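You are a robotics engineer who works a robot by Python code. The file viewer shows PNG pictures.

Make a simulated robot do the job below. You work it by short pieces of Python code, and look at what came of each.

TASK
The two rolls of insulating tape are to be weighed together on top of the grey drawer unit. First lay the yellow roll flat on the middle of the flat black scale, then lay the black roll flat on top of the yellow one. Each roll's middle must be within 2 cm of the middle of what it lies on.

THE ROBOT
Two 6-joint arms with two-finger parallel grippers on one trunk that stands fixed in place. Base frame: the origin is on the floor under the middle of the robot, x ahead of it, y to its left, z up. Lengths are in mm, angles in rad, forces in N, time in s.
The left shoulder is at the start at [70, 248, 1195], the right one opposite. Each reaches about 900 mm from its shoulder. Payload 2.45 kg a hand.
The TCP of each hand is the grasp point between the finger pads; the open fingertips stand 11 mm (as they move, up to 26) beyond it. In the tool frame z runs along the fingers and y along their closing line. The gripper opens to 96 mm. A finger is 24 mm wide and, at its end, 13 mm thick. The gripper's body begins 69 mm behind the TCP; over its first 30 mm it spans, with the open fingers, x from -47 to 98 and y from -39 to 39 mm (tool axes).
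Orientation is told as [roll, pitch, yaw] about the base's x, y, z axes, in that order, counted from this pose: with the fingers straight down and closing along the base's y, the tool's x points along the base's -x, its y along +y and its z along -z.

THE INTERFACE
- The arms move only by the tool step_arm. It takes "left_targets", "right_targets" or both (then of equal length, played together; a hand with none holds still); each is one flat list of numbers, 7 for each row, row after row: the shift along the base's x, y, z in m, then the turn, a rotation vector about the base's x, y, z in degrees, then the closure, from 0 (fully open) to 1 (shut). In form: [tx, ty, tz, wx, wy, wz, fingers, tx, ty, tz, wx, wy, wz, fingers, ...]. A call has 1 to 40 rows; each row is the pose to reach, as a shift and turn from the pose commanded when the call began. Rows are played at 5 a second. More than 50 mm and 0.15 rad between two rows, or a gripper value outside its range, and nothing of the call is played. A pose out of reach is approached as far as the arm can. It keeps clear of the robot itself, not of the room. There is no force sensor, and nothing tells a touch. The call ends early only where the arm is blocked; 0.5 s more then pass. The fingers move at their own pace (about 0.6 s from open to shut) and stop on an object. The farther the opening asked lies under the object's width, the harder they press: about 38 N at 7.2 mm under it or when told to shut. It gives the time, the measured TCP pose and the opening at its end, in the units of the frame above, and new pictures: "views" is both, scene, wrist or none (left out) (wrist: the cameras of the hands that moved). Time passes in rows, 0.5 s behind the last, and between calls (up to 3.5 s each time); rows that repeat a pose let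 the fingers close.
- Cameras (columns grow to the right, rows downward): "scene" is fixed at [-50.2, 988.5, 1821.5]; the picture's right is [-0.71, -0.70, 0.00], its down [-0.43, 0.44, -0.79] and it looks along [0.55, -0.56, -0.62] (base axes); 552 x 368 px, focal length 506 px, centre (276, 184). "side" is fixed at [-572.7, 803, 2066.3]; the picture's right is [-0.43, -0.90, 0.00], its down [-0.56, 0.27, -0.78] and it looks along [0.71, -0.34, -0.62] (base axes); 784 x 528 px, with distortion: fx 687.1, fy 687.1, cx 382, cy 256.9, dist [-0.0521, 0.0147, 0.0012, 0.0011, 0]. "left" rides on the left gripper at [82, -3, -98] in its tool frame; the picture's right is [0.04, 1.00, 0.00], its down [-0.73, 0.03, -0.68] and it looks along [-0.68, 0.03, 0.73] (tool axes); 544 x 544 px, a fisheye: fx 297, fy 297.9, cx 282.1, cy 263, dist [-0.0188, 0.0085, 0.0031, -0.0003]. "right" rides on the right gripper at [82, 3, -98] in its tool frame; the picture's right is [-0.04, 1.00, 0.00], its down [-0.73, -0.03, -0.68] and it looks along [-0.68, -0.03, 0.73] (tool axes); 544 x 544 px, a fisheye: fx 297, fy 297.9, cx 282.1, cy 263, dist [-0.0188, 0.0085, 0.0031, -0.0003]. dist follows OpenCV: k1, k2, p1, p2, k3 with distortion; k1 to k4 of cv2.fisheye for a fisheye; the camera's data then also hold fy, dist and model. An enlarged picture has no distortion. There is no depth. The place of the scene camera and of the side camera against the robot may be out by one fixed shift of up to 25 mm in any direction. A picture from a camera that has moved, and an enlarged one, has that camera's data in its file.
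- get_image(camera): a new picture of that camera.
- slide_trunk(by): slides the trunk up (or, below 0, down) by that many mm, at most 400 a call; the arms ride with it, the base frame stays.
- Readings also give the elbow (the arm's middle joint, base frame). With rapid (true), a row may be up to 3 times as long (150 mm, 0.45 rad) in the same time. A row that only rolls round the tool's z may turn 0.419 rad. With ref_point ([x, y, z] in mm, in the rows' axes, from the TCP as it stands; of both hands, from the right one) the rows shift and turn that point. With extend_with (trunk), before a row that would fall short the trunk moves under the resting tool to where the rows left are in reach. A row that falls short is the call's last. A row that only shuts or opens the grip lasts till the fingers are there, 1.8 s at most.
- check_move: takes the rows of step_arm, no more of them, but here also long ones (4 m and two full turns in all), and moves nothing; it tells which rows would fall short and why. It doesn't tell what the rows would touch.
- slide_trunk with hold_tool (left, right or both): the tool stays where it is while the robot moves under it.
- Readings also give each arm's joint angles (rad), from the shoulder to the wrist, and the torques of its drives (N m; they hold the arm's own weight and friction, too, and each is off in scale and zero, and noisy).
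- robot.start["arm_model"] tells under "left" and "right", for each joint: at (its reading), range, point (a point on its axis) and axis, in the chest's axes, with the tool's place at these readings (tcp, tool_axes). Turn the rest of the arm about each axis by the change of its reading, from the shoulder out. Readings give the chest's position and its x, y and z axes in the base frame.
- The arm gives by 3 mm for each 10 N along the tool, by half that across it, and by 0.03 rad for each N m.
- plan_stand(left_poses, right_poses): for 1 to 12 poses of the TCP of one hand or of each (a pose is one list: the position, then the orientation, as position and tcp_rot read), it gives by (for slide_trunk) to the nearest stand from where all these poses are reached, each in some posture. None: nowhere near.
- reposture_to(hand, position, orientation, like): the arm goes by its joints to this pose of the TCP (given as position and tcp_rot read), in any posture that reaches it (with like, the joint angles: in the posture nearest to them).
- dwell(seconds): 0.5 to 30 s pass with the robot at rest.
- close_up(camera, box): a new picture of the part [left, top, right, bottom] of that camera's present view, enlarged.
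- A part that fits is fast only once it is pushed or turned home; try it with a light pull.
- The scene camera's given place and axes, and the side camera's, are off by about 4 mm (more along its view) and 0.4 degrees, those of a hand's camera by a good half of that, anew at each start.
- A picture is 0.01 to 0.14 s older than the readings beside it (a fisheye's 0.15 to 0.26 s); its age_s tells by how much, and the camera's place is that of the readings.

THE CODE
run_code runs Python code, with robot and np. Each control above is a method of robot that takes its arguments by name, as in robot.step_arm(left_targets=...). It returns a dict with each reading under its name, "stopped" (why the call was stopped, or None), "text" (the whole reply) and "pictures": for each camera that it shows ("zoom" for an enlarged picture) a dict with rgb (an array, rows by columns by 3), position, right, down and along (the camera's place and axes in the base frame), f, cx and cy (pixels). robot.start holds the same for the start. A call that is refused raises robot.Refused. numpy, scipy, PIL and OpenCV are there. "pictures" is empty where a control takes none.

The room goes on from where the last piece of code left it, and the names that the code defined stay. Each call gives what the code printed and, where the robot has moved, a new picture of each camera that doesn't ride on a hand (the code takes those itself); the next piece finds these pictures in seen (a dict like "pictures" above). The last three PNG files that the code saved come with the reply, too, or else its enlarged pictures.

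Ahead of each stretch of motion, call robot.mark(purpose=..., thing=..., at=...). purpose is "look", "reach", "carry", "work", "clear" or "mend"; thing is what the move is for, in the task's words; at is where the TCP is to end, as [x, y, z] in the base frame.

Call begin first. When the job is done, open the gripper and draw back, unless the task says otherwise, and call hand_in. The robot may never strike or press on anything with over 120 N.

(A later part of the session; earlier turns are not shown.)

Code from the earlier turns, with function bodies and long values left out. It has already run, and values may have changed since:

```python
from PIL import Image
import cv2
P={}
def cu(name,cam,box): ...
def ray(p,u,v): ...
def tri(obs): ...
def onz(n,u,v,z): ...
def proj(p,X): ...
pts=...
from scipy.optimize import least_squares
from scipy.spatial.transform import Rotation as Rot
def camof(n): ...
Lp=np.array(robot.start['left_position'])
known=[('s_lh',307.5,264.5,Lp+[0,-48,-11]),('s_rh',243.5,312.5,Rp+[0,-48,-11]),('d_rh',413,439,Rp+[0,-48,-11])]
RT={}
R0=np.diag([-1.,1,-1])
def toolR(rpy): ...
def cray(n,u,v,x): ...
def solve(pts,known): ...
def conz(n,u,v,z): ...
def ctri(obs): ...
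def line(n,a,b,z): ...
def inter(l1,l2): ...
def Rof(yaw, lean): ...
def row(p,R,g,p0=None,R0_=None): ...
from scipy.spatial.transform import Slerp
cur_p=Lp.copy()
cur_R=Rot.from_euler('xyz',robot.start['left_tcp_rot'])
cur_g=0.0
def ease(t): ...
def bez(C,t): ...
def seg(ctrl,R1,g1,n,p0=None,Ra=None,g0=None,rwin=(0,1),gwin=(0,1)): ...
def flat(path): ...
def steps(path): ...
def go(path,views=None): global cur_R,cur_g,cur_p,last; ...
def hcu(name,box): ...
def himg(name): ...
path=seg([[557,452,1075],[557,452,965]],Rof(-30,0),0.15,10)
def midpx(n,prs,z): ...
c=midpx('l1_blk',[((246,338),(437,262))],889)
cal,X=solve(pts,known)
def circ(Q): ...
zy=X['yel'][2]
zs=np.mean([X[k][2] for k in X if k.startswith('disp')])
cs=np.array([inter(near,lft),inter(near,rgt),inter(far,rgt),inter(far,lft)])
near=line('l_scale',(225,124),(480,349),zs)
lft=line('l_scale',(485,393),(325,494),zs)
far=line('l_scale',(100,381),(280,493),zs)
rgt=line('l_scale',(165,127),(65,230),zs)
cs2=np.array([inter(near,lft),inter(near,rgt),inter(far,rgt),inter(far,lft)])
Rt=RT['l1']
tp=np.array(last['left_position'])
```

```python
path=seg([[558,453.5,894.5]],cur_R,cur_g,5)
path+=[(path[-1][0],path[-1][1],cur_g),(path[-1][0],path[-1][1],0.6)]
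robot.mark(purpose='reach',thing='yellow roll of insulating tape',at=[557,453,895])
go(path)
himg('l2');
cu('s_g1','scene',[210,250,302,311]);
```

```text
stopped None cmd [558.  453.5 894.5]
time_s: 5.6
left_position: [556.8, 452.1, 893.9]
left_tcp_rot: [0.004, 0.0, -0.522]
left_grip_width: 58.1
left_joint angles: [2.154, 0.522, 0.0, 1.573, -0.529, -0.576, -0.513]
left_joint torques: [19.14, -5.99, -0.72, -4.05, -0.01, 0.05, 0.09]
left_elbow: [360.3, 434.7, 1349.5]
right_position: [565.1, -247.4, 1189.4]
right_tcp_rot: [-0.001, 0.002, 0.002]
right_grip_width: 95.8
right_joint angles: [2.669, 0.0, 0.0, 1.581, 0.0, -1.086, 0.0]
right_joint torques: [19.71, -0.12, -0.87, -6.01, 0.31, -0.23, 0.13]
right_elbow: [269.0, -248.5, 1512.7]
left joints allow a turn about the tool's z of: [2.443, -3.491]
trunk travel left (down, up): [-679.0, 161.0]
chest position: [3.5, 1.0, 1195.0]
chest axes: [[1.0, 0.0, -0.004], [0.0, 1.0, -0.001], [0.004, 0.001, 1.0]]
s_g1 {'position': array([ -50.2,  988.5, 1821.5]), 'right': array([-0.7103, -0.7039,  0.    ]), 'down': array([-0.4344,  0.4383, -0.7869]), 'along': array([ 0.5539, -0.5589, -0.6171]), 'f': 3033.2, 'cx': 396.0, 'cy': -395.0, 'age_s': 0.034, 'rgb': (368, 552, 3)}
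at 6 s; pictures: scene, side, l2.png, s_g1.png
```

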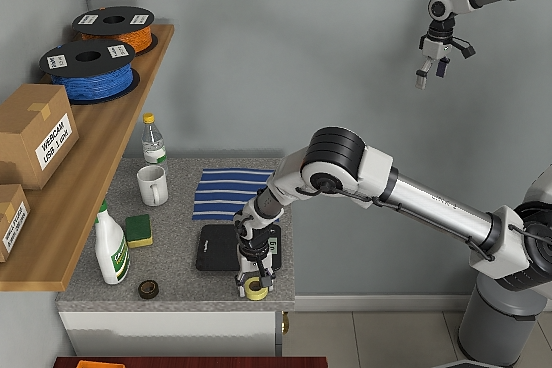

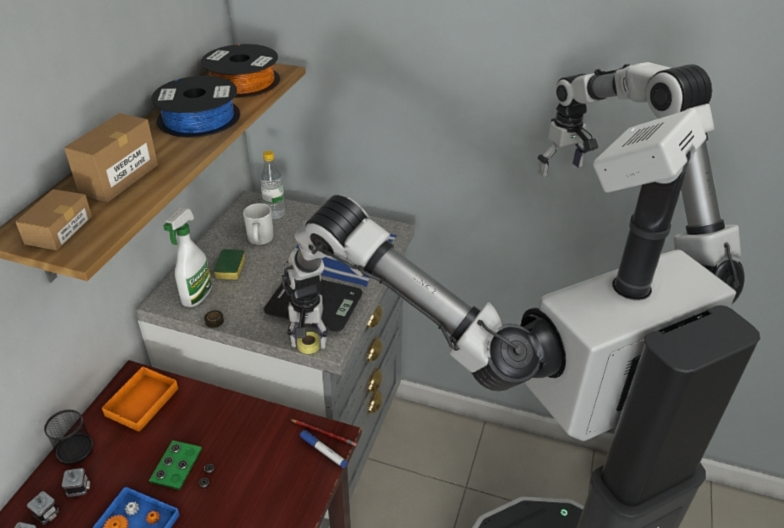

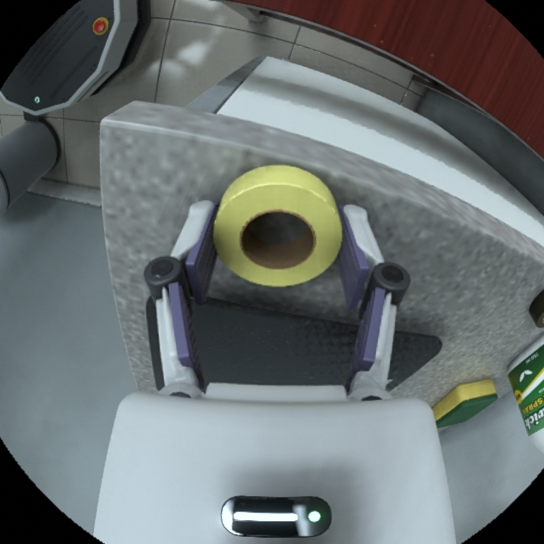

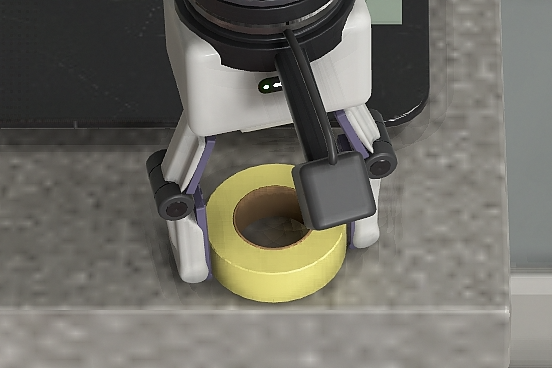

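```python
S=np.array([685.5,390.0,912.5])
path=seg([[558,453.5,985],[S[0],S[1],1000],S],Rof(-10,0),0.6,13,rwin=(0.15,0.8))
print(steps(path),robot.check_move(left_targets=flat(path))['text'])
print(np.array([p for p,_,_ in path]).round(0))
robot.mark(purpose='carry',thing='yellow roll of insulating tape',at=[685,389,912])
go(path)
himg('l3');
cu('s_p1','scene',[184,205,294,278]);cu('d_p1','side',[245,255,376,343]);
```

```text
(np.float64(26.356991329974914), 0.064045450493596) every row is in reach
[[558. 453. 898.]
 [559. 453. 907.]
 [562. 451. 922.]
 [571. 447. 939.]
 [586. 440. 955.]
 [606. 429. 966.]
 [630. 418. 971.]
 [652. 407. 967.]
 [670. 398. 955.]
 [681. 392. 939.]
 [685. 390. 925.]
 [685. 390. 916.]
 [686. 390. 912.]]
stopped None cmd [685.5 390.  912.5]
time_s: 8.5
left_position: [685.1, 388.6, 914.6]
left_tcp_rot: [0.001, 0.0, -0.173]
left_grip_width: 58.1
left_joint angles: [1.937, 0.251, 0.0, 1.04, -0.115, -0.885, -0.335]
left_joint torques: [25.27, -2.49, -0.9, -5.62, 0.03, 0.13, 0.01]
left_elbow: [420.6, 340.8, 1297.8]
right_position: [565.3, -247.9, 1189.3]
right_tcp_rot: [-0.001, 0.002, 0.002]
right_grip_width: 95.8
right_joint angles: [2.67, 0.0, 0.0, 1.583, 0.0, -1.084, 0.0]
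right_joint torques: [19.39, 1.05, -0.26, -6.75, 0.28, -0.18, 0.08]
right_elbow: [268.7, -247.9, 1516.2]
left joints allow a turn about the tool's z of: [2.618, -3.316]
trunk travel left (down, up): [-679.0, 161.0]
chest position: [4.8, -0.0, 1194.5]
chest axes: [[1.0, 0.0, -0.0047], [0.0, 1.0, -0.0006], [0.0047, 0.0006, 1.0]]
s_p1 {'position': array([ -50.2,  988.5, 1821.5]), 'right': array([-0.7103, -0.7039,  0.    ]), 'down': array([-0.4344,  0.4383, -0.7869]), 'along': array([ 0.5539, -0.5589, -0.6171]), 'f': 2536.9, 'cx': 461.7, 'cy': -104.5, 'age_s': 0.028, 'rgb': (368, 552, 3)}
d_p1 {'position': array([-572.7,  803. , 2066.3]), 'right': array([-0.4291, -0.9032,  0.    ]), 'down': array([-0.563 ,  0.2675, -0.782 ]), 'along': array([ 0.7063, -0.3356, -0.6233]), 'f': 4096.2, 'cx': 819.6, 'cy': 11.9, 'age_s': 0.024, 'rgb': (527, 784, 3)}
at 9 s; pictures: scene, side, l3.png, s_p1.png, d_p1.png
```

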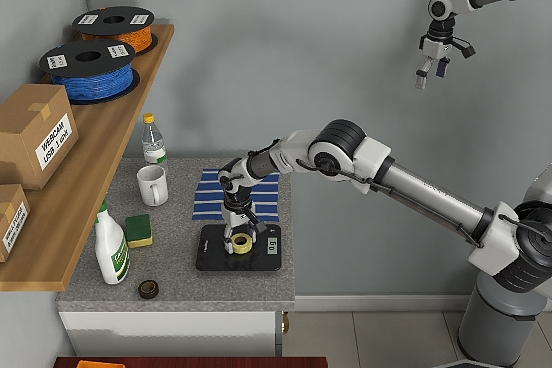

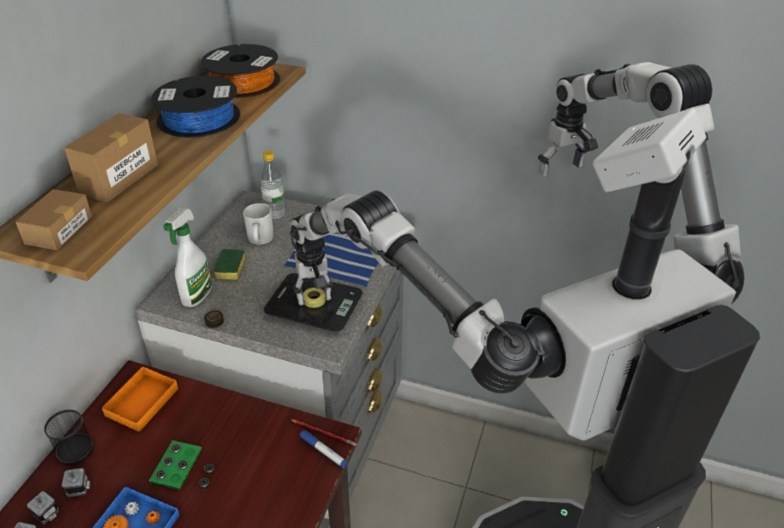

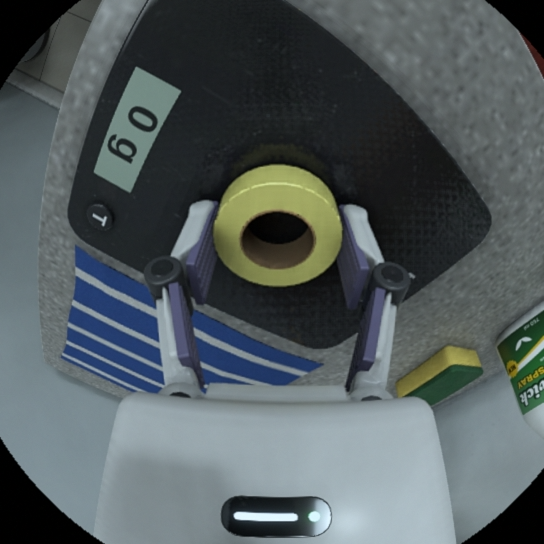

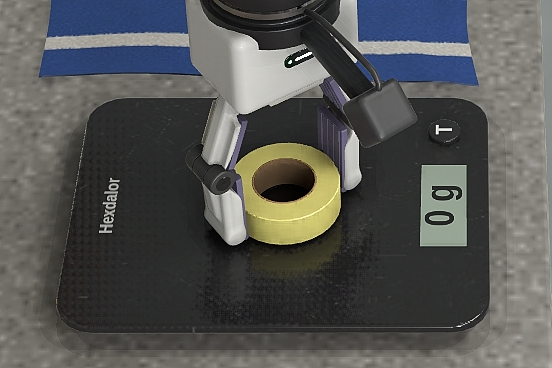

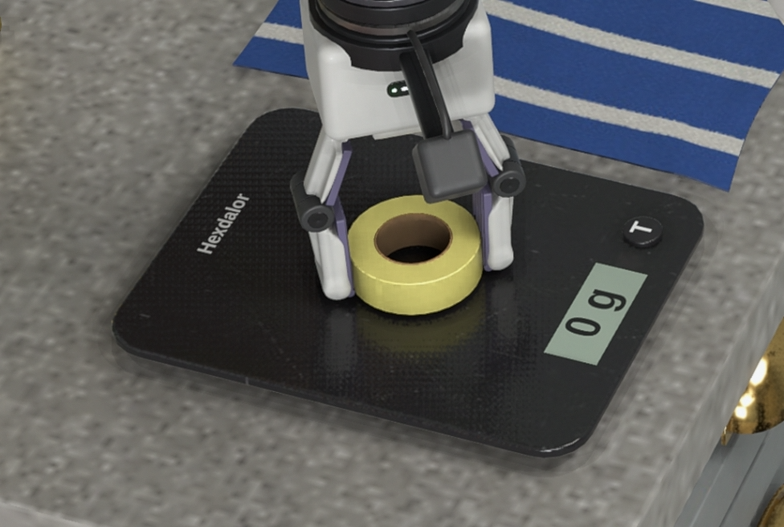

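```python
M=robot.start['arm_model']['left']
def fk(q,rd=None):
    rd=rd or last
    T=np.eye(4);Js=[]
    for i in range(7):
        pt=np.array(M['point'][i]);Js.append(T[:3,:3]@pt+T[:3,3])
        a=np.array(M['axis'][i])
        if np.linalg.norm(a)==0: continue
        R=Rot.from_rotvec(a/np.linalg.norm(a)*(q[i]-M['at'][i])).as_matrix();A=np.eye(4);A[:3,:3]=R;A[:3,3]=pt-R@pt;T=T@A
    C=np.array(rd['chest axes']).T;c=np.array(rd['chest position'])
    return c+C@(T[:3,:3]@np.array(M['tcp'])+T[:3,3]),C@T[:3,:3]@np.array(M['tool_axes']).T,[c+C@j for j in Js]
def ik(p,R,q0):
    Rt=R.as_matrix()@R0;idx=[0,1,3,4,5,6]
    def f(x):
        q=np.zeros(7);q[idx]=x;a,b,_=fk(q);return np.r_[a-p,200*Rot.from_matrix(b@Rt.T).as_rotvec()]
    s=least_squares(f,np.array(q0)[idx]);q=np.zeros(7);q[idx]=s.x;return q,np.sqrt(2*s.cost)
q=np.array(last['left_joint angles']);print(fk(q)[0],last['left_position'])
for lean in (26,28,30):
  for nm,p,yaw in [('blk',[740,641,893],30),('blk hov',[715,626,955],30),('put',[688,391,930],30),('put',[688,391,930],13),('put',[688,391,930],0),('put',[688,391,930],45)]:
    qq,e=ik(np.array(p,float),Rof(yaw,lean),q);print(lean,nm,yaw,qq.round(2),round(e,1),'wrist',fk(qq)[2][5].round(0))
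# in-hand check of the fingertips at 58 mm
Rt=RT['l3'];tp=np.array(last['left_position'])
for (u,v),yy in [((219,202),-29),((340,208),29)]:
    o,d=cray('l3',u,v,cal);o=Rt.T@(o-tp);d=Rt.T@d;print((o+d*(yy-o[1])/d[1]).round(1),(o+d*(12-o[0])/d[0]).round(1))
print(ctri([('l3',135,66),('l1_disp',231,146)]),ctri([('l3',181,92),('l1_disp',370.5,174.5)]),ctri([('l3',130,193),('l1_disp',327.5,372.5)]))
```

```text
[679.65257984 386.33243804 916.80257868] [685.1, 388.6, 914.6]
26 blk 30 [ 1.47  0.53  0.    0.18  0.06 -0.83 -0.02] 4.5 wrist [ 656.  593. 1078.]
26 blk hov 30 [ 1.89  0.57  0.    0.78 -0.25 -0.61  0.11] 0.0 wrist [ 637.  581. 1141.]
26 put 30 [ 2.09  0.23  0.    1.47 -0.97 -0.3   1.19] 0.0 wrist [ 610.  346. 1116.]
26 put 13 [ 2.11  0.29  0.    1.49 -0.71 -0.19  0.61] 0.0 wrist [ 600.  371. 1116.]
26 put 0 [ 2.11  0.34  0.    1.48 -0.16 -0.18 -0.18] 0.0 wrist [ 597.  391. 1116.]
26 put 45 [ 2.07  0.18  0.    1.41 -0.93 -0.43  1.44] 0.0 wrist [ 624.  327. 1116.]
28 blk 30 [ 1.47  0.53  0.    0.18  0.07 -0.81 -0.02] 0.1 wrist [ 656.  592. 1075.]
28 blk hov 30 [ 1.92  0.58  0.    0.84 -0.29 -0.54  0.14] 0.0 wrist [ 631.  577. 1137.]
28 put 30 [ 2.1   0.22  0.    1.49 -1.15 -0.28  1.38] 0.0 wrist [ 604.  342. 1112.]
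28 put 13 [ 2.11  0.29  0.    1.52 -0.96 -0.15  0.86] 0.0 wrist [ 594.  369. 1112.]
28 put 0 [ 2.12  0.34  0.    1.5  -0.15 -0.12 -0.19] 0.0 wrist [ 591.  391. 1112.]
28 put 45 [ 2.07  0.17  0.    1.44 -1.05 -0.41  1.56] 0.0 wrist [ 619.  322. 1112.]
30 blk 30 [ 1.59  0.54  0.    0.44 -0.   -0.63 -0.01] 0.0 wrist [ 651.  589. 1072.]
30 blk hov 30 [ 1.94  0.58  0.    0.89 -0.34 -0.48  0.18] 0.0 wrist [ 626.  574. 1134.]
30 put 30 [ 2.1   0.22  0.    1.52 -1.36 -0.27  1.59] 0.0 wrist [ 599.  339. 1109.]
30 put 13 [ 2.12  0.3   0.    1.54  1.78  0.12 -1.88] 0.0 wrist [ 587.  368. 1109.]
30 put 0 [ 2.12  0.35  0.    1.53 -0.12 -0.06 -0.23] 0.0 wrist [ 585.  391. 1109.]
30 put 45 [ 2.07  0.16  0.    1.46 -1.18 -0.41  1.69] 0.0 wrist [ 615.  318. 1109.]
[ 15.2 -29.   19.7] [ 12.  -30.2  25.1]
[ 8.8 29.  28.2] [12.  27.7 23. ]
(array([595.4, 340.5, 888.5]), [0.1, 0.1]) (array([612.9, 357. , 887.7]), [0.0, 0.0]) (array([653.8, 316.2, 889.5]), [0.1, 0.1])
at 9 s; pictures: none, as the robot has not moved
```

```python
robot.mark(purpose='carry',thing='yellow roll of insulating tape',at=[685,389,912])
go([(cur_p+[0,0,-2.8],cur_R,cur_g)])
cu('s_p2','scene',[184,205,294,278])
robot.mark(purpose='clear',thing='yellow roll of insulating tape',at=[685,389,912])
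go([(cur_p,cur_R,0.2)])
cu('s_p3','scene',[184,205,294,278]);himg('l4');
```

```text
stopped None cmd [685.5 390.  909.7]
time_s: 9.0
left_position: [683.8, 388.5, 911.7]
left_tcp_rot: [0.001, 0.0, -0.173]
left_grip_width: 58.1
left_joint angles: [1.934, 0.251, 0.0, 1.037, -0.115, -0.883, -0.337]
left_joint torques: [24.55, -1.86, -1.23, -5.46, -0.05, 0.08, 0.04]
left_elbow: [421.4, 341.7, 1294.8]
right_position: [565.3, -247.8, 1189.3]
right_tcp_rot: [-0.001, 0.002, 0.002]
right_grip_width: 95.8
right_joint angles: [2.67, 0.0, 0.0, 1.583, 0.0, -1.086, 0.0]
right_joint torques: [19.43, 0.55, -0.52, -6.44, 0.24, -0.25, 0.12]
right_elbow: [268.7, -247.9, 1516.2]
left joints allow a turn about the tool's z of: [2.618, -3.316]
trunk travel left (down, up): [-679.0, 161.0]
chest position: [4.7, 0.1, 1194.5]
chest axes: [[1.0, 0.0, -0.0046], [0.0, 1.0, -0.0007], [0.0046, 0.0007, 1.0]]
s_p2 {'position': array([ -50.2,  988.5, 1821.5]), 'right': array([-0.7103, -0.7039,  0.    ]), 'down': array([-0.4344,  0.4383, -0.7869]), 'along': array([ 0.5539, -0.5589, -0.6171]), 'f': 2536.9, 'cx': 461.7, 'cy': -104.5, 'age_s': 0.027, 'rgb': (368, 552, 3)}
stopped None cmd [685.5 390.  909.7]
time_s: 9.6
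left_position: [682.3, 388.6, 913.2]
left_tcp_rot: [0.001, 0.0, -0.173]
left_grip_width: 76.2
left_joint angles: [1.934, 0.253, 0.0, 1.038, -0.113, -0.883, -0.339]
left_joint torques: [23.95, -2.32, -0.5, -5.44, 0.01, -0.08, 0.04]
left_elbow: [421.4, 341.7, 1294.8]
right_position: [565.2, -247.9, 1189.4]
right_tcp_rot: [-0.001, 0.002, 0.002]
right_grip_width: 95.8
right_joint angles: [2.67, -0.002, 0.0, 1.583, 0.0, -1.086, 0.0]
right_joint torques: [19.38, 0.35, -0.24, -6.76, 0.19, -0.2, 0.13]
right_elbow: [268.7, -247.9, 1516.2]
left joints allow a turn about the tool's z of: [2.618, -3.316]
trunk travel left (down, up): [-679.0, 161.0]
chest position: [4.5, -0.0, 1194.5]
chest axes: [[1.0, 0.0, -0.0045], [0.0, 1.0, -0.0006], [0.0045, 0.0006, 1.0]]
s_p3 {'position': array([ -50.2,  988.5, 1821.5]), 'right': array([-0.7103, -0.7039,  0.    ]), 'down': array([-0.4344,  0.4383, -0.7869]), 'along': array([ 0.5539, -0.5589, -0.6171]), 'f': 2536.9, 'cx': 461.7, 'cy': -104.5, 'age_s': 0.025, 'rgb': (368, 552, 3)}
at 10 s; pictures: scene, side, s_p2.png, s_p3.png, l4.png
```

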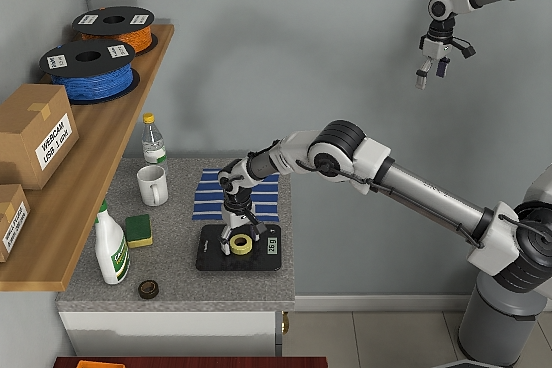

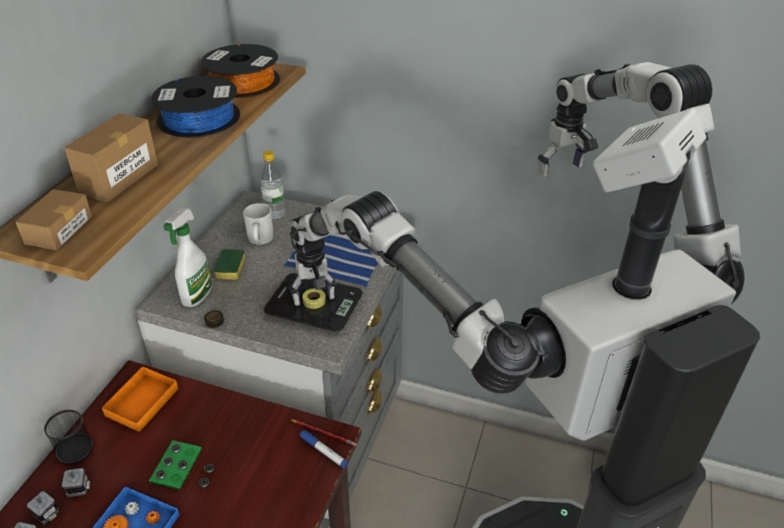

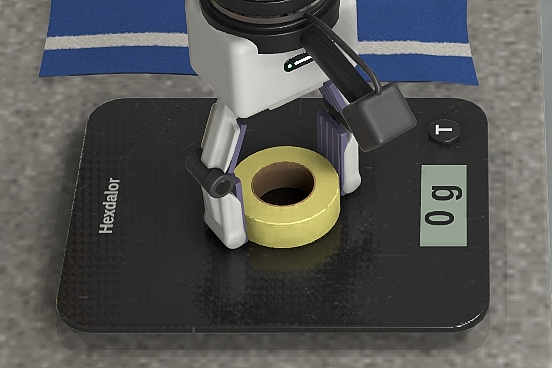

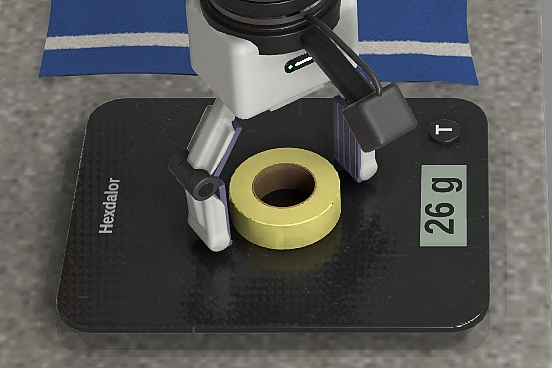

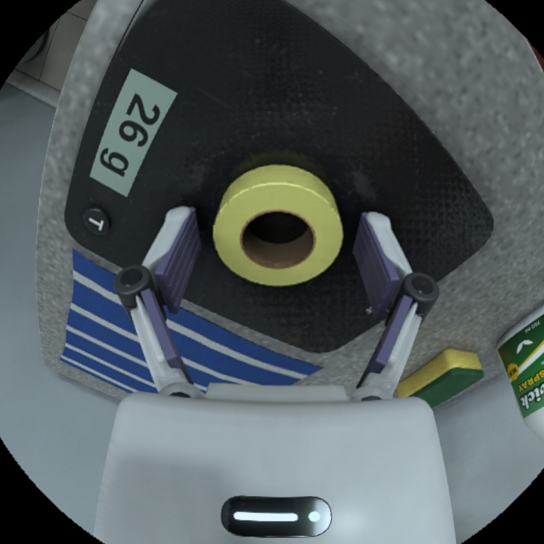

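```python
cu('d_p3','side',[245,255,376,343])
print('yellow now',conz('s_p3',283.5,184.5,906.5).round(1),conz('l4',279,241,906.5).round(1))
az=np.array([np.cos(np.radians(30)),np.sin(np.radians(30)),0])
G=np.array([736.5,638.8,900.5])-5.5*az
H=G-18*az+[0,0,52]
path=seg([[685.5,390,1030],[675,590,1010],H],Rof(30,28),0.22,14,rwin=(0.12,0.97))
print(steps(path),robot.check_move(left_targets=flat(path))['text'])
q=np.array(last['left_joint angles'])
for p,R,g in path:
    q,e=ik(p-[5,2,-2],R,q);print(p.round(0),q.round(2),round(e,1),fk(q)[2][5].round(0))
```

```text
d_p3 {'position': array([-572.7,  803. , 2066.3]), 'right': array([-0.4291, -0.9032,  0.    ]), 'down': array([-0.563 ,  0.2675, -0.782 ]), 'along': array([ 0.7063, -0.3356, -0.6233]), 'f': 4096.2, 'cx': 819.6, 'cy': 11.9, 'age_s': 0.021, 'rgb': (527, 784, 3)}
yellow now [681.4 388.8 906.5] [680.  389.9 906.5]
(np.float64(33.64041266294972), 0.11133458222229932) every row is in reach
[685. 390. 913.] [ 1.93  0.25  0.    1.02 -0.11 -0.9  -0.34] 0.0 [ 681.  388. 1122.]
[685. 391. 925.] [ 1.95  0.26  0.    1.03 -0.12 -0.91 -0.34] 0.0 [ 680.  389. 1133.]
[685. 396. 942.] [ 1.99  0.27  0.    1.06 -0.13 -0.91 -0.32] 0.0 [ 677.  393. 1151.]
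[685. 408. 962.] [ 2.04  0.29  0.    1.09 -0.16 -0.89 -0.28] 0.0 [ 671.  404. 1171.]
[684. 430. 981.] [ 2.09  0.33  0.    1.12 -0.2  -0.87 -0.22] 0.0 [ 661.  424. 1188.]
[684. 460. 993.] [ 2.12  0.39  0.    1.13 -0.26 -0.83 -0.16] 0.0 [ 651.  450. 1199.]
[685. 493. 998.] [ 2.14  0.44  0.    1.13 -0.31 -0.77 -0.09] 0.0 [ 640.  478. 1202.]
[687. 526. 997.] [ 2.14  0.5   0.    1.12 -0.36 -0.72 -0.02] 0.0 [ 631.  505. 1198.]
[691. 558. 992.] [ 2.12  0.54  0.    1.09 -0.39 -0.66  0.05] 0.0 [ 624.  529. 1189.]
[696. 585. 983.] [ 2.08  0.57  0.    1.04 -0.4  -0.6   0.1 ] 0.0 [ 620.  548. 1176.]
[703. 605. 973.] [ 2.03  0.58  0.    0.99 -0.39 -0.56  0.14] 0.0 [ 620.  563. 1162.]
[709. 619. 963.] [ 1.98  0.59  0.    0.94 -0.36 -0.54  0.16] 0.0 [ 623.  571. 1149.]
[714. 625. 955.] [ 1.95  0.58  0.    0.89 -0.33 -0.53  0.17] 0.0 [ 626.  575. 1140.]
[716. 627. 952.] [ 1.93  0.58  0.    0.87 -0.32 -0.53  0.16] 0.0 [ 627.  577. 1137.]
at 10 s; pictures: scene, side, d_p3.png
```

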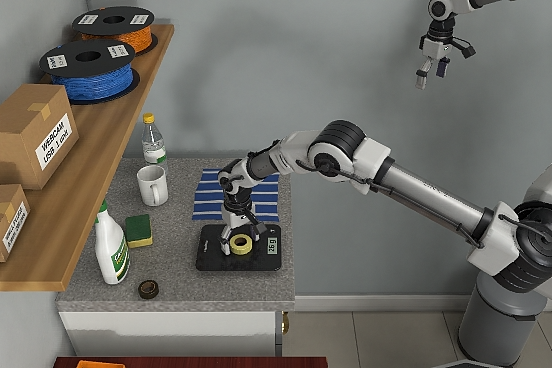

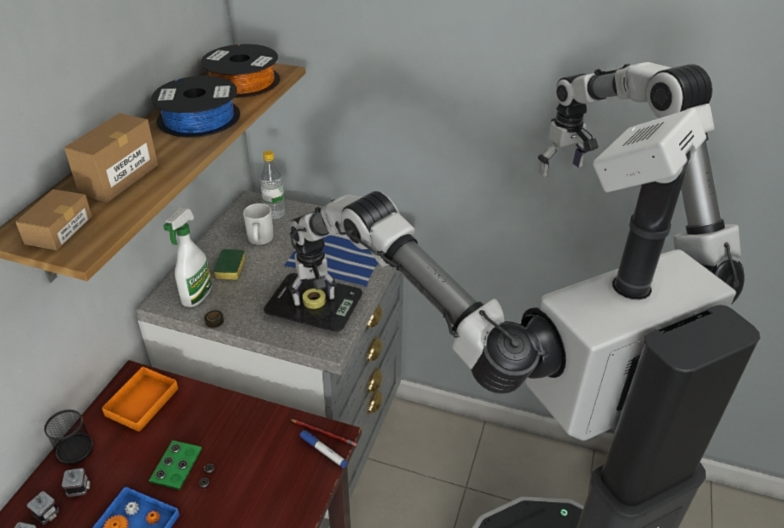

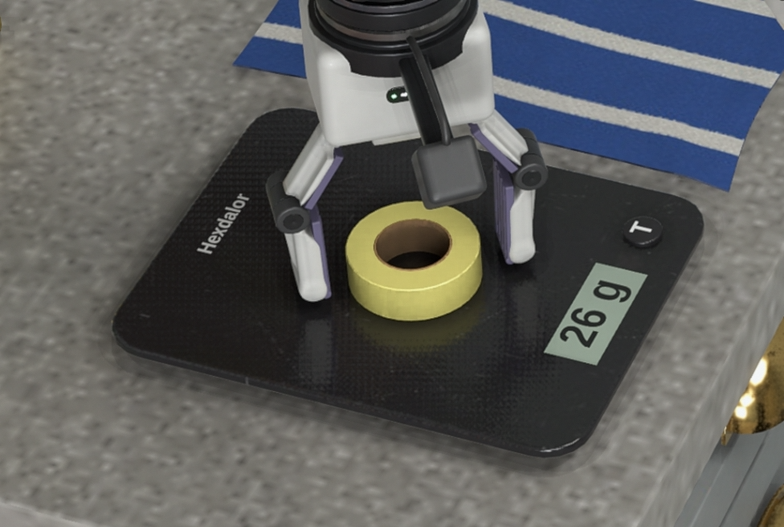

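```python
robot.mark(purpose='reach',thing='black roll of insulating tape',at=[float(a) for a in G.round(0)])
go(path)
himg('l5')
p=P['l5'];d=np.array([736.5,638.8,888.4])-p['position'];c=np.array([[[d@p['right'],d@p['down'],d@p['along']]]])
uv=cv2.fisheye.projectPoints(c,np.zeros(3),np.zeros(3),np.array([[p['f'],0,p['cx']],[0,p['fy'],p['cy']],[0,0,1.]]),np.array(p['dist']))[0][0,0];print(uv)
u,v=int(uv[0]),int(uv[1]);hcu('l5_blk',[u-65,v-65,u+65,v+65]);
```

```text
stopped None cmd [716.1 627.  952.5]
time_s: 12.8
left_position: [715.2, 624.8, 953.9]
left_tcp_rot: [0.002, -0.491, 0.521]
left_grip_width: 75.5
left_joint angles: [1.943, 0.579, 0.0, 0.892, -0.337, -0.515, 0.176]
left_joint torques: [22.44, -5.76, -0.98, -6.4, -0.02, 0.56, 0.02]
left_elbow: [374.6, 453.6, 1278.6]
right_position: [565.0, -247.5, 1189.5]
right_tcp_rot: [-0.001, 0.002, 0.002]
right_grip_width: 95.8
right_joint angles: [2.67, 0.0, 0.0, 1.583, -0.002, -1.084, 0.0]
right_joint torques: [19.73, 0.46, -0.27, -6.71, 0.15, -0.24, 0.07]
right_elbow: [268.7, -247.9, 1516.2]
left joints allow a turn about the tool's z of: [3.142, -2.793]
trunk travel left (down, up): [-679.0, 161.0]
chest position: [5.3, 1.2, 1192.9]
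chest axes: [[1.0, 0.0, -0.0042], [0.0, 1.0, -0.0013], [0.0042, 0.0013, 1.0]]
[285.88287382 165.16371202]
l5_blk {'position': array([ 615.1,  562.9, 1000. ]), 'right': array([-0.5276,  0.8493, -0.0167]), 'down': array([0.2693, 0.1859, 0.945 ]), 'along': array([ 0.8057,  0.4941, -0.3267]), 'f': 1056.9, 'cx': 259.5, 'cy': 661.4, 'age_s': 0.191, 'rgb': (544, 544, 3)}
at 13 s; pictures: scene, side, l5.png, l5_blk.png
```

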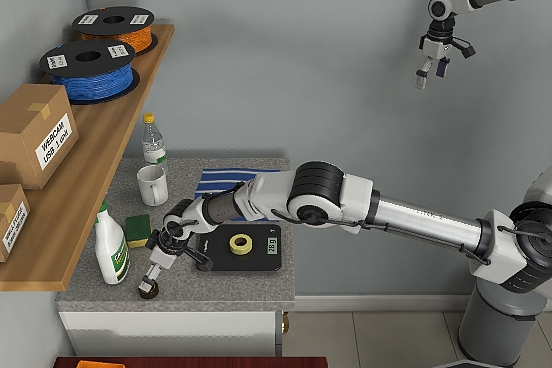

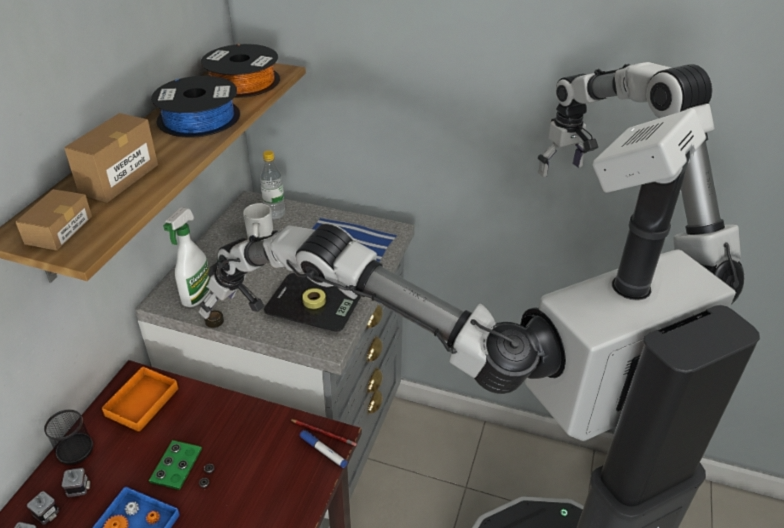

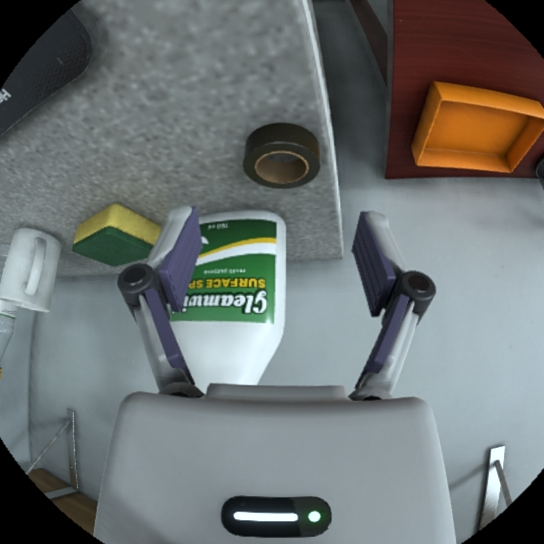

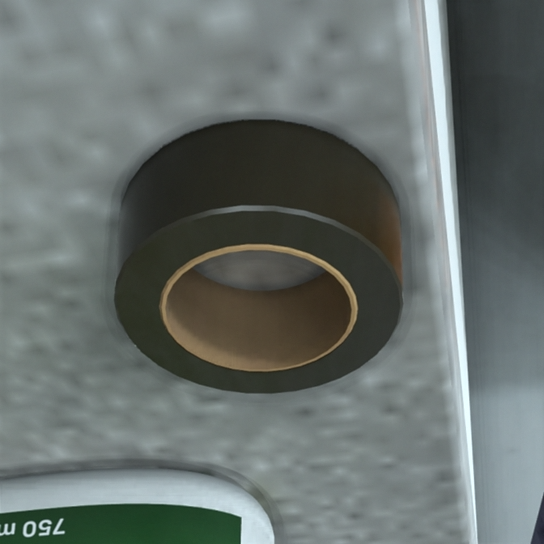

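```python
for z in (887,888.4,890):
    print(z,'outer',circ([conz('l5_blk',u,v,z) for u,v in [(115,298),(403,298),(258,393),(258,209)]]),'inner',circ([conz('l5_blk',u,v,z) for u,v in [(160,308),(358,308),(258,372),(258,244)]]))
for z in (868,870,872): print(z,conz('l5_blk',258,120,z).round(1))
cu('s_p4','scene',[184,205,294,278]);cu('d_p4','side',[245,255,376,343]);
```

```text
887 outer (array([738.8, 638.7]), 23.4) inner (array([739. , 638.9]), 16.4)
888.4 outer (array([737.2, 637.8]), 23.2) inner (array([737.5, 637.9]), 16.1)
890 outer (array([735.4, 636.7]), 22.8) inner (array([735.7, 636.8]), 15.9)
868 [721.2 627.3 868. ]
870 [719.6 626.3 870. ]
872 [717.9 625.3 872. ]
s_p4 {'position': array([ -50.2,  988.5, 1821.5]), 'right': array([-0.7103, -0.7039,  0.    ]), 'down': array([-0.4344,  0.4383, -0.7869]), 'along': array([ 0.5539, -0.5589, -0.6171]), 'f': 2536.9, 'cx': 461.7, 'cy': -104.5, 'age_s': 0.051, 'rgb': (368, 552, 3)}
d_p4 {'position': array([-572.7,  803. , 2066.3]), 'right': array([-0.4291, -0.9032,  0.    ]), 'down': array([-0.563 ,  0.2675, -0.782 ]), 'along': array([ 0.7063, -0.3356, -0.6233]), 'f': 4096.2, 'cx': 819.6, 'cy': 11.9, 'age_s': 0.047, 'rgb': (527, 784, 3)}
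at 13 s; pictures: s_p4.png, d_p4.png
```

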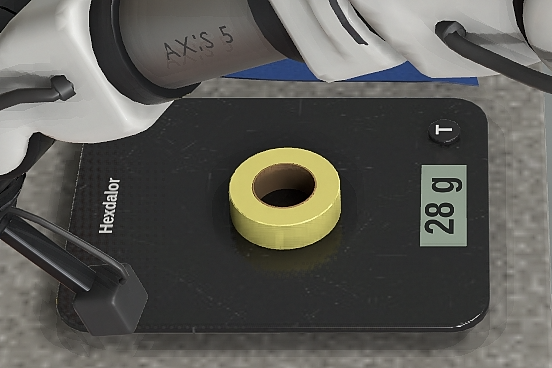

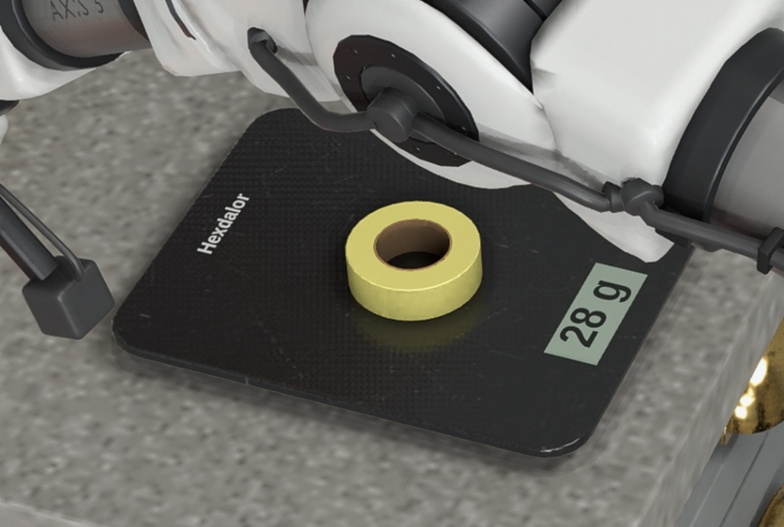

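```python
Gc=np.array([733.5,637.0,899.8])
path=seg([Gc+[-4,-2,20],Gc],cur_R,cur_g,5)
path+=[(path[-1][0],path[-1][1],cur_g),(path[-1][0],path[-1][1],0.7)]
ck=robot.check_move(left_targets=flat(path))['text'];print(ck)
assert 'every row' in ck
robot.mark(purpose='reach',thing='black roll of insulating tape',at=[733,635,901])
go(path)
himg('l6');hcu('l6_blk',[198,160,358,320])
cu('s_g2','scene',[110,245,202,306]);
```

```text
every row is in reach
stopped None cmd [733.5 637.  899.8]
time_s: 15.3
left_position: [732.9, 636.7, 901.7]
left_tcp_rot: [0.002, -0.491, 0.522]
left_grip_width: 47.8
left_joint angles: [1.707, 0.546, 0.0, 0.609, -0.096, -0.585, 0.031]
left_joint torques: [21.72, -1.24, -1.13, -5.77, -0.12, 0.26, 0.13]
left_elbow: [393.8, 445.7, 1206.6]
right_position: [565.1, -247.6, 1189.4]
right_tcp_rot: [-0.001, 0.002, 0.002]
right_grip_width: 95.8
right_joint angles: [2.67, 0.0, 0.0, 1.583, 0.0, -1.086, 0.0]
right_joint torques: [20.24, 0.22, -0.33, -5.81, 0.17, -0.15, 0.06]
right_elbow: [271.1, -249.0, 1514.8]
left joints allow a turn about the tool's z of: [2.967, -2.967]
trunk travel left (down, up): [-679.0, 161.0]
chest position: [5.3, 0.9, 1192.9]
chest axes: [[1.0, -0.0001, -0.0042], [0.0001, 1.0, -0.0011], [0.0042, 0.0011, 1.0]]
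l6_blk {'position': array([631. , 573.5, 949.2]), 'right': array([-0.5295,  0.8481, -0.0176]), 'down': array([0.2697, 0.1881, 0.9444]), 'along': array([ 0.8042,  0.4954, -0.3284]), 'f': 940.9, 'cx': 286.5, 'cy': 352.9, 'age_s': 0.168, 'rgb': (544, 544, 3)}
s_g2 {'position': array([ -50.2,  988.5, 1821.5]), 'right': array([-0.7103, -0.7039,  0.    ]), 'down': array([-0.4344,  0.4383, -0.7869]), 'along': array([ 0.5539, -0.5589, -0.6171]), 'f': 3033.2, 'cx': 996.0, 'cy': -365.0, 'age_s': 0.029, 'rgb': (368, 552, 3)}
at 15 s; pictures: scene, side, l6.png, l6_blk.png, s_g2.png
```

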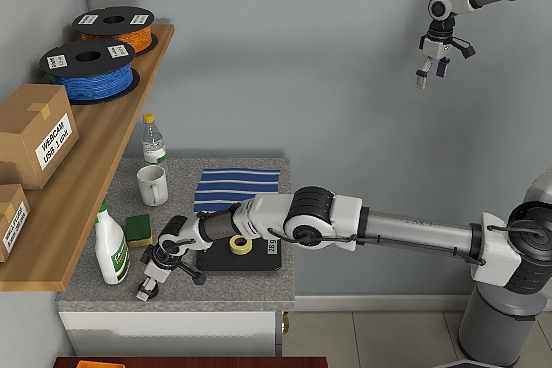

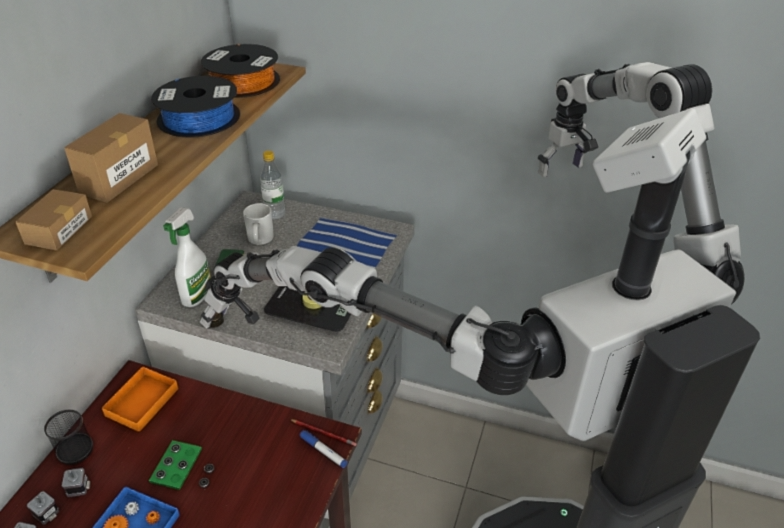

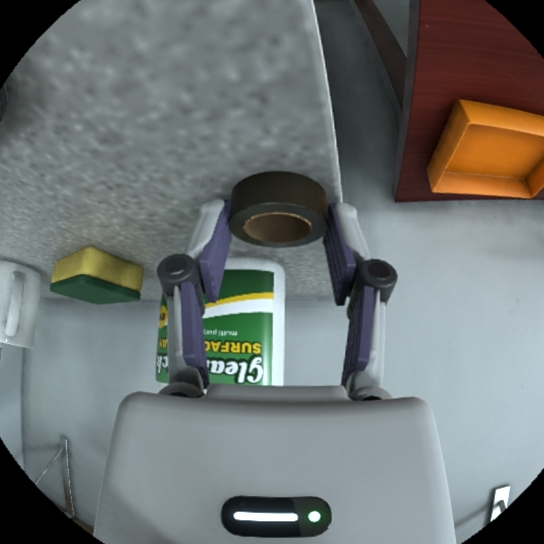

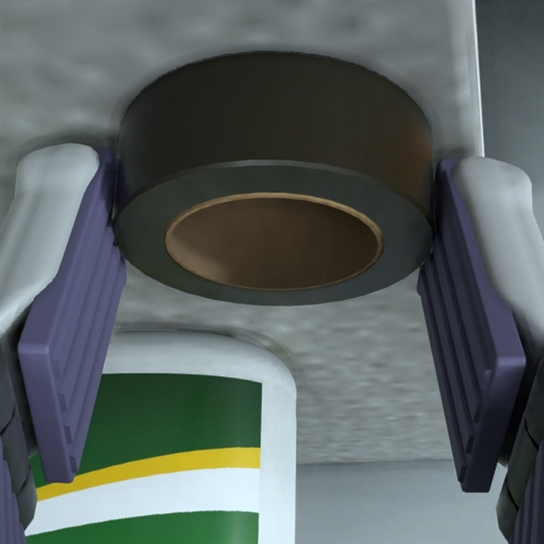

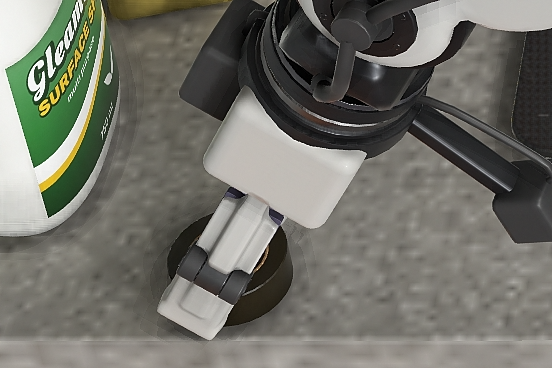

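```python
tp=np.array(last['left_position'])
for z in (887,888.4,890):
    print(z,'outer',circ([conz('l6_blk',u,v,z) for u,v in [(114,228),(435,228),(275,305),(275,163)]]),'inner',circ([conz('l6_blk',u,v,z) for u,v in [(165,241),(384,241),(275,291),(275,192)]]))
for z in (868,870,872): print(z,conz('l6_blk',275,51,z).round(1))
print('yellow top',ctri([('s_p4',284,184.5),('d_p4',413,244),('l4',279,241)]),conz('d_p4',413,244,906.5).round(1))
yawp=0
azp=np.array([np.cos(np.radians(yawp)),np.sin(np.radians(yawp)),0])
T=np.array([682.0,389.0,937.8])-5.0*azp+[1.2,1.3,-1.6]
path=seg([cur_p+[-12,-7,95],[T[0]-3,T[1]+10,1025],T],Rof(yawp,28),0.7,16,rwin=(0.15,0.85))
print(T,steps(path),robot.check_move(left_targets=flat(path))['text'])
q=np.array(last['left_joint angles'])
for p,R,g in path:
    q,e=ik(p-[5,2,-2],R,q);print(p.round(0),q.round(2),round(e,1),fk(q)[2][5].round(0))
```

```text
887 outer (array([738.1, 638.3]), 23.4) inner (array([738.7, 638.6]), 16.4)
888.4 outer (array([735.6, 636.9]), 22.9) inner (array([736.2, 637.1]), 16.0)
890 outer (array([732.8, 635.2]), 22.2) inner (array([733.3, 635.4]), 15.6)
868 [721.1 627.5 868. ]
870 [718.8 626.2 870. ]
872 [716.5 624.9 872. ]
yellow top (array([679.4, 389.7, 908. ]), [0.6, 0.5, 0.5]) [680.8 388.7 906.5]
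[678.2 390.3 936.2] (np.float64(30.72517003967468), 0.07247536741209004) every row is in reach
[733. 637. 903.] [ 1.71  0.55  0.    0.62 -0.1  -0.59  0.03] 0.0 [ 644.  586. 1087.]
[732. 635. 911.] [ 1.75  0.55  0.    0.66 -0.13 -0.58  0.05] 0.0 [ 643.  584. 1096.]
[729. 630. 925.] [ 1.81  0.56  0.    0.74 -0.19 -0.56  0.08] 0.0 [ 640.  579. 1109.]
[725. 618. 940.] [ 1.89  0.56  0.    0.84 -0.26 -0.52  0.11] 0.0 [ 635.  570. 1125.]
[720. 601. 955.] [ 1.98  0.56  0.    0.96 -0.34 -0.49  0.14] 0.0 [ 628.  556. 1140.]
[714. 578. 969.] [ 2.06  0.56  0.    1.08 -0.4  -0.45  0.16] 0.0 [ 620.  538. 1153.]
[708. 551. 979.] [ 2.12  0.55  0.    1.19 -0.46 -0.41  0.17] 0.0 [ 612.  517. 1163.]
[702. 521. 986.] [ 2.18  0.53  0.    1.3  -0.5  -0.37  0.17] 0.0 [ 603.  494. 1170.]
[695. 492. 989.] [ 2.22  0.5   0.    1.39 -0.51 -0.33  0.15] 0.0 [ 595.  471. 1173.]
[690. 463. 988.] [ 2.24  0.47  0.    1.46 -0.5  -0.28  0.13] 0.0 [ 588.  449. 1172.]
[685. 436. 983.] [ 2.25  0.44  0.    1.52 -0.48 -0.24  0.09] 0.0 [ 583.  428. 1167.]
[681. 415. 973.] [ 2.24  0.41  0.    1.56 -0.45 -0.19  0.06] 0.0 [ 579.  410. 1158.]
[679. 400. 960.] [ 2.22  0.38  0.    1.58 -0.42 -0.15  0.04] 0.0 [ 577.  398. 1145.]
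[678. 393. 948.] [ 2.19  0.36  0.    1.59 -0.41 -0.12  0.05] 0.0 [ 576.  391. 1132.]
[678. 391. 939.] [ 2.17  0.36  0.    1.58 -0.41 -0.1   0.05] 0.0 [ 576.  389. 1124.]
[678. 390. 936.] [ 2.17  0.36  0.    1.58 -0.4  -0.09  0.05] 0.0 [ 576.  388. 1121.]
at 15 s; pictures: scene, side
```

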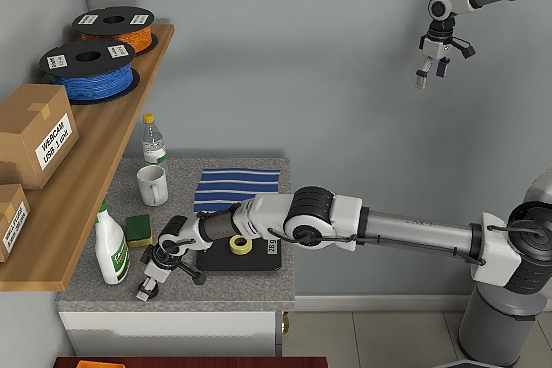

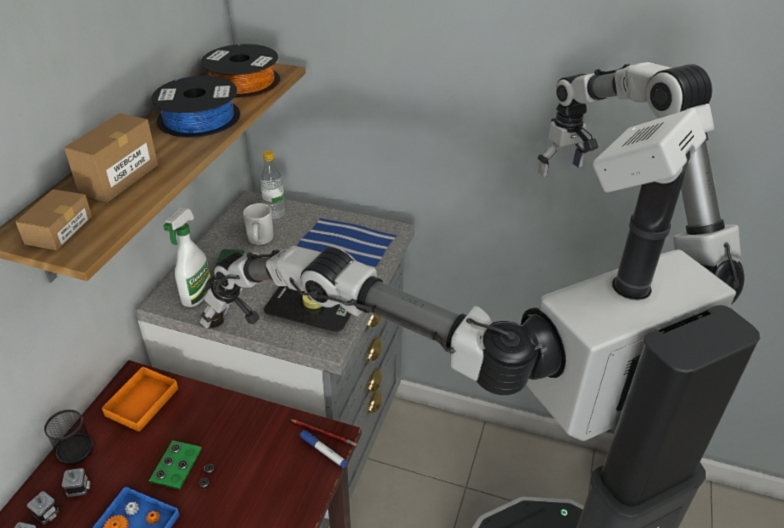

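```python
robot.mark(purpose='carry',thing='black roll of insulating tape',at=[677,389,938])
go(path)
himg('l7');hcu('l7_blk',[188,115,368,295])
cu('s_p5','scene',[184,205,294,278]);cu('d_p5','side',[245,255,376,343]);
Image.fromarray(P['l7_blk']['rgb']).save('l7_blk.png')
```

```text
stopped None cmd [678.2 390.3 936.2]
time_s: 19.5
left_position: [675.5, 387.6, 936.9]
left_tcp_rot: [-0.001, -0.493, -0.001]
left_grip_width: 28.9
left_joint angles: [2.166, 0.354, 0.0, 1.588, -0.408, -0.082, 0.054]
left_joint torques: [21.68, -4.35, -1.02, -4.27, -0.03, 0.61, 0.08]
left_elbow: [378.5, 380.8, 1366.4]
right_position: [565.1, -247.8, 1189.4]
right_tcp_rot: [-0.001, 0.002, 0.002]
right_grip_width: 95.8
right_joint angles: [2.67, 0.0, 0.0, 1.581, 0.0, -1.086, 0.0]
right_joint torques: [19.61, 0.58, -0.17, -7.09, 0.21, -0.24, 0.13]
right_elbow: [271.1, -249.0, 1514.8]
left joints allow a turn about the tool's z of: [3.142, -2.967]
trunk travel left (down, up): [-679.0, 161.0]
chest position: [5.1, 1.6, 1195.0]
chest axes: [[1.0, 0.0, -0.0041], [0.0, 1.0, -0.0007], [0.0041, 0.0007, 1.0]]
l7_blk {'position': array([557.2, 385. , 984.8]), 'right': array([-0.0334,  0.9992, -0.0205]), 'down': array([0.3259, 0.0303, 0.9449]), 'along': array([ 0.9449,  0.0249, -0.3266]), 'f': 788.6, 'cx': 285.2, 'cy': 451.5, 'age_s': 0.175, 'rgb': (544, 544, 3)}
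s_p5 {'position': array([ -50.2,  988.5, 1821.5]), 'right': array([-0.7103, -0.7039,  0.    ]), 'down': array([-0.4344,  0.4383, -0.7869]), 'along': array([ 0.5539, -0.5589, -0.6171]), 'f': 2536.9, 'cx': 461.7, 'cy': -104.5, 'age_s': 0.036, 'rgb': (368, 552, 3)}
d_p5 {'position': array([-572.7,  803. , 2066.3]), 'right': array([-0.4291, -0.9032,  0.    ]), 'down': array([-0.563 ,  0.2675, -0.782 ]), 'along': array([ 0.7063, -0.3356, -0.6233]), 'f': 4096.2, 'cx': 819.6, 'cy': 11.9, 'age_s': 0.032, 'rgb': (527, 784, 3)}
at 20 s; pictures: scene, side, s_p5.png, d_p5.png, l7_blk.png
```

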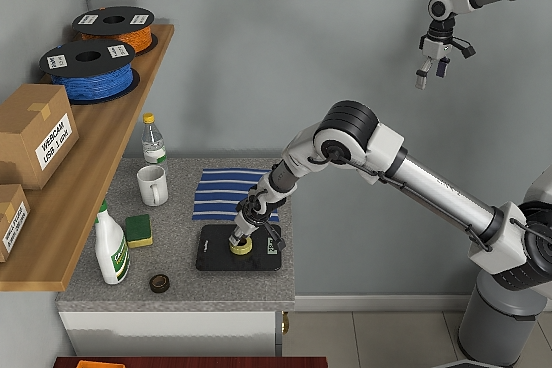

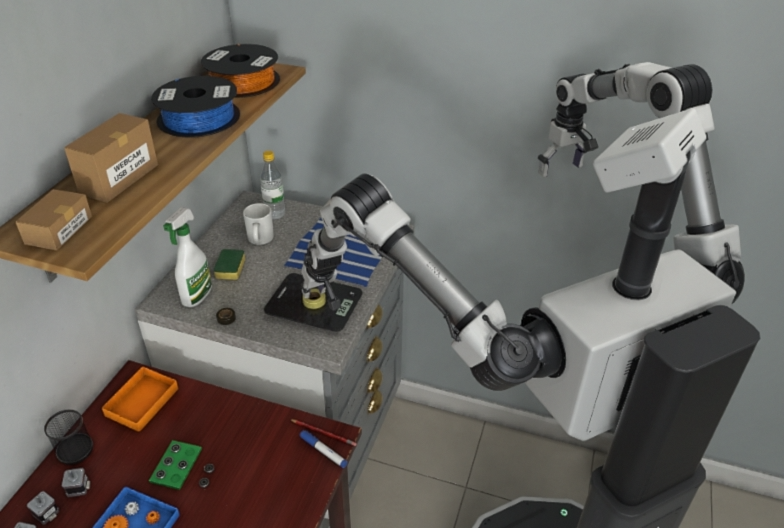

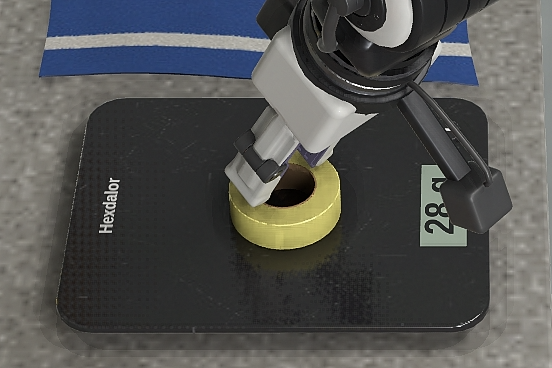

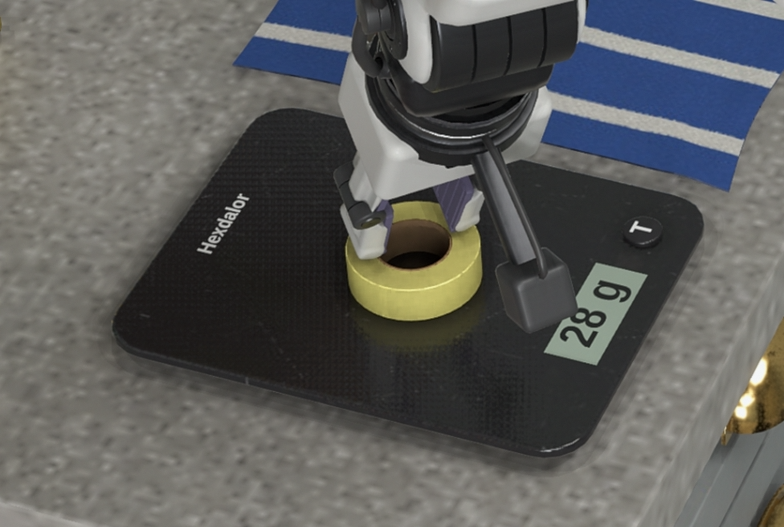

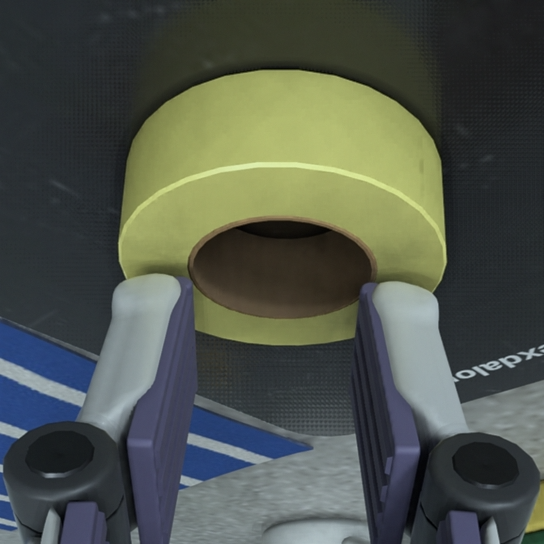

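```python
cu('s_b2','scene',[114,253,206,314]);cu('d_b2','side',[160,272,291,360])
Rt=RT['l6_blk'];tp6=np.array([732.9,636.7,901.7])
for (u,v),yy in [((112,148),-23.9),((441,160),23.9),((127,272),-23.9),((417,283),23.9)]:
    o,d=cray('l6_blk',u,v,cal);ot=Rt.T@(o-tp6);dt=Rt.T@d
    xx=12 if v<200 else -12
    a=ot+dt*(yy-ot[1])/dt[1];b=ot+dt*(xx-ot[0])/dt[0]
    print(a.round(1),b.round(1),'base',(tp6+Rt@b).round(1))
print('roll top centre in tool',(Rt.T@(np.array([737.2,637.8,887.6])-tp6)).round(1),'bottom',(Rt.T@(np.array([737.2,637.8,870])-tp6)).round(1))
Image.fromarray(P['l7']['rgb']).save('l7.png')
```

```text
s_b2 {'position': array([ -50.2,  988.5, 1821.5]), 'right': array([-0.7103, -0.7039,  0.    ]), 'down': array([-0.4344,  0.4383, -0.7869]), 'along': array([ 0.5539, -0.5589, -0.6171]), 'f': 3033.2, 'cx': 972.0, 'cy': -413.0, 'age_s': 0.036, 'rgb': (368, 552, 3)}
d_b2 {'position': array([-572.7,  803. , 2066.3]), 'right': array([-0.4291, -0.9032,  0.    ]), 'down': array([-0.563 ,  0.2675, -0.782 ]), 'along': array([ 0.7063, -0.3356, -0.6233]), 'f': 4064.6, 'cx': 1322.9, 'cy': -88.0, 'age_s': 0.032, 'rgb': (527, 784, 3)}
[ 17.5 -23.9  15.7] [ 12.  -25.6  24.9] base [746.7 615.1 874. ]
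[ 9.7 23.9 28.7] [12.  23.1 24.7] base [722.3 657.3 874.3]
[ -5.7 -23.9  18.1] [-12.  -25.4  26.2] base [765.5 626.2 884.2]
[-16.2  23.9  31. ] [-12.   22.8  25.7] base [741.2 667.8 884.8]
roll top centre in tool [ 2.9 -1.2 14.4] bottom [11.2 -1.3 30. ]
at 20 s; pictures: s_b2.png, d_b2.png, l7.png
```

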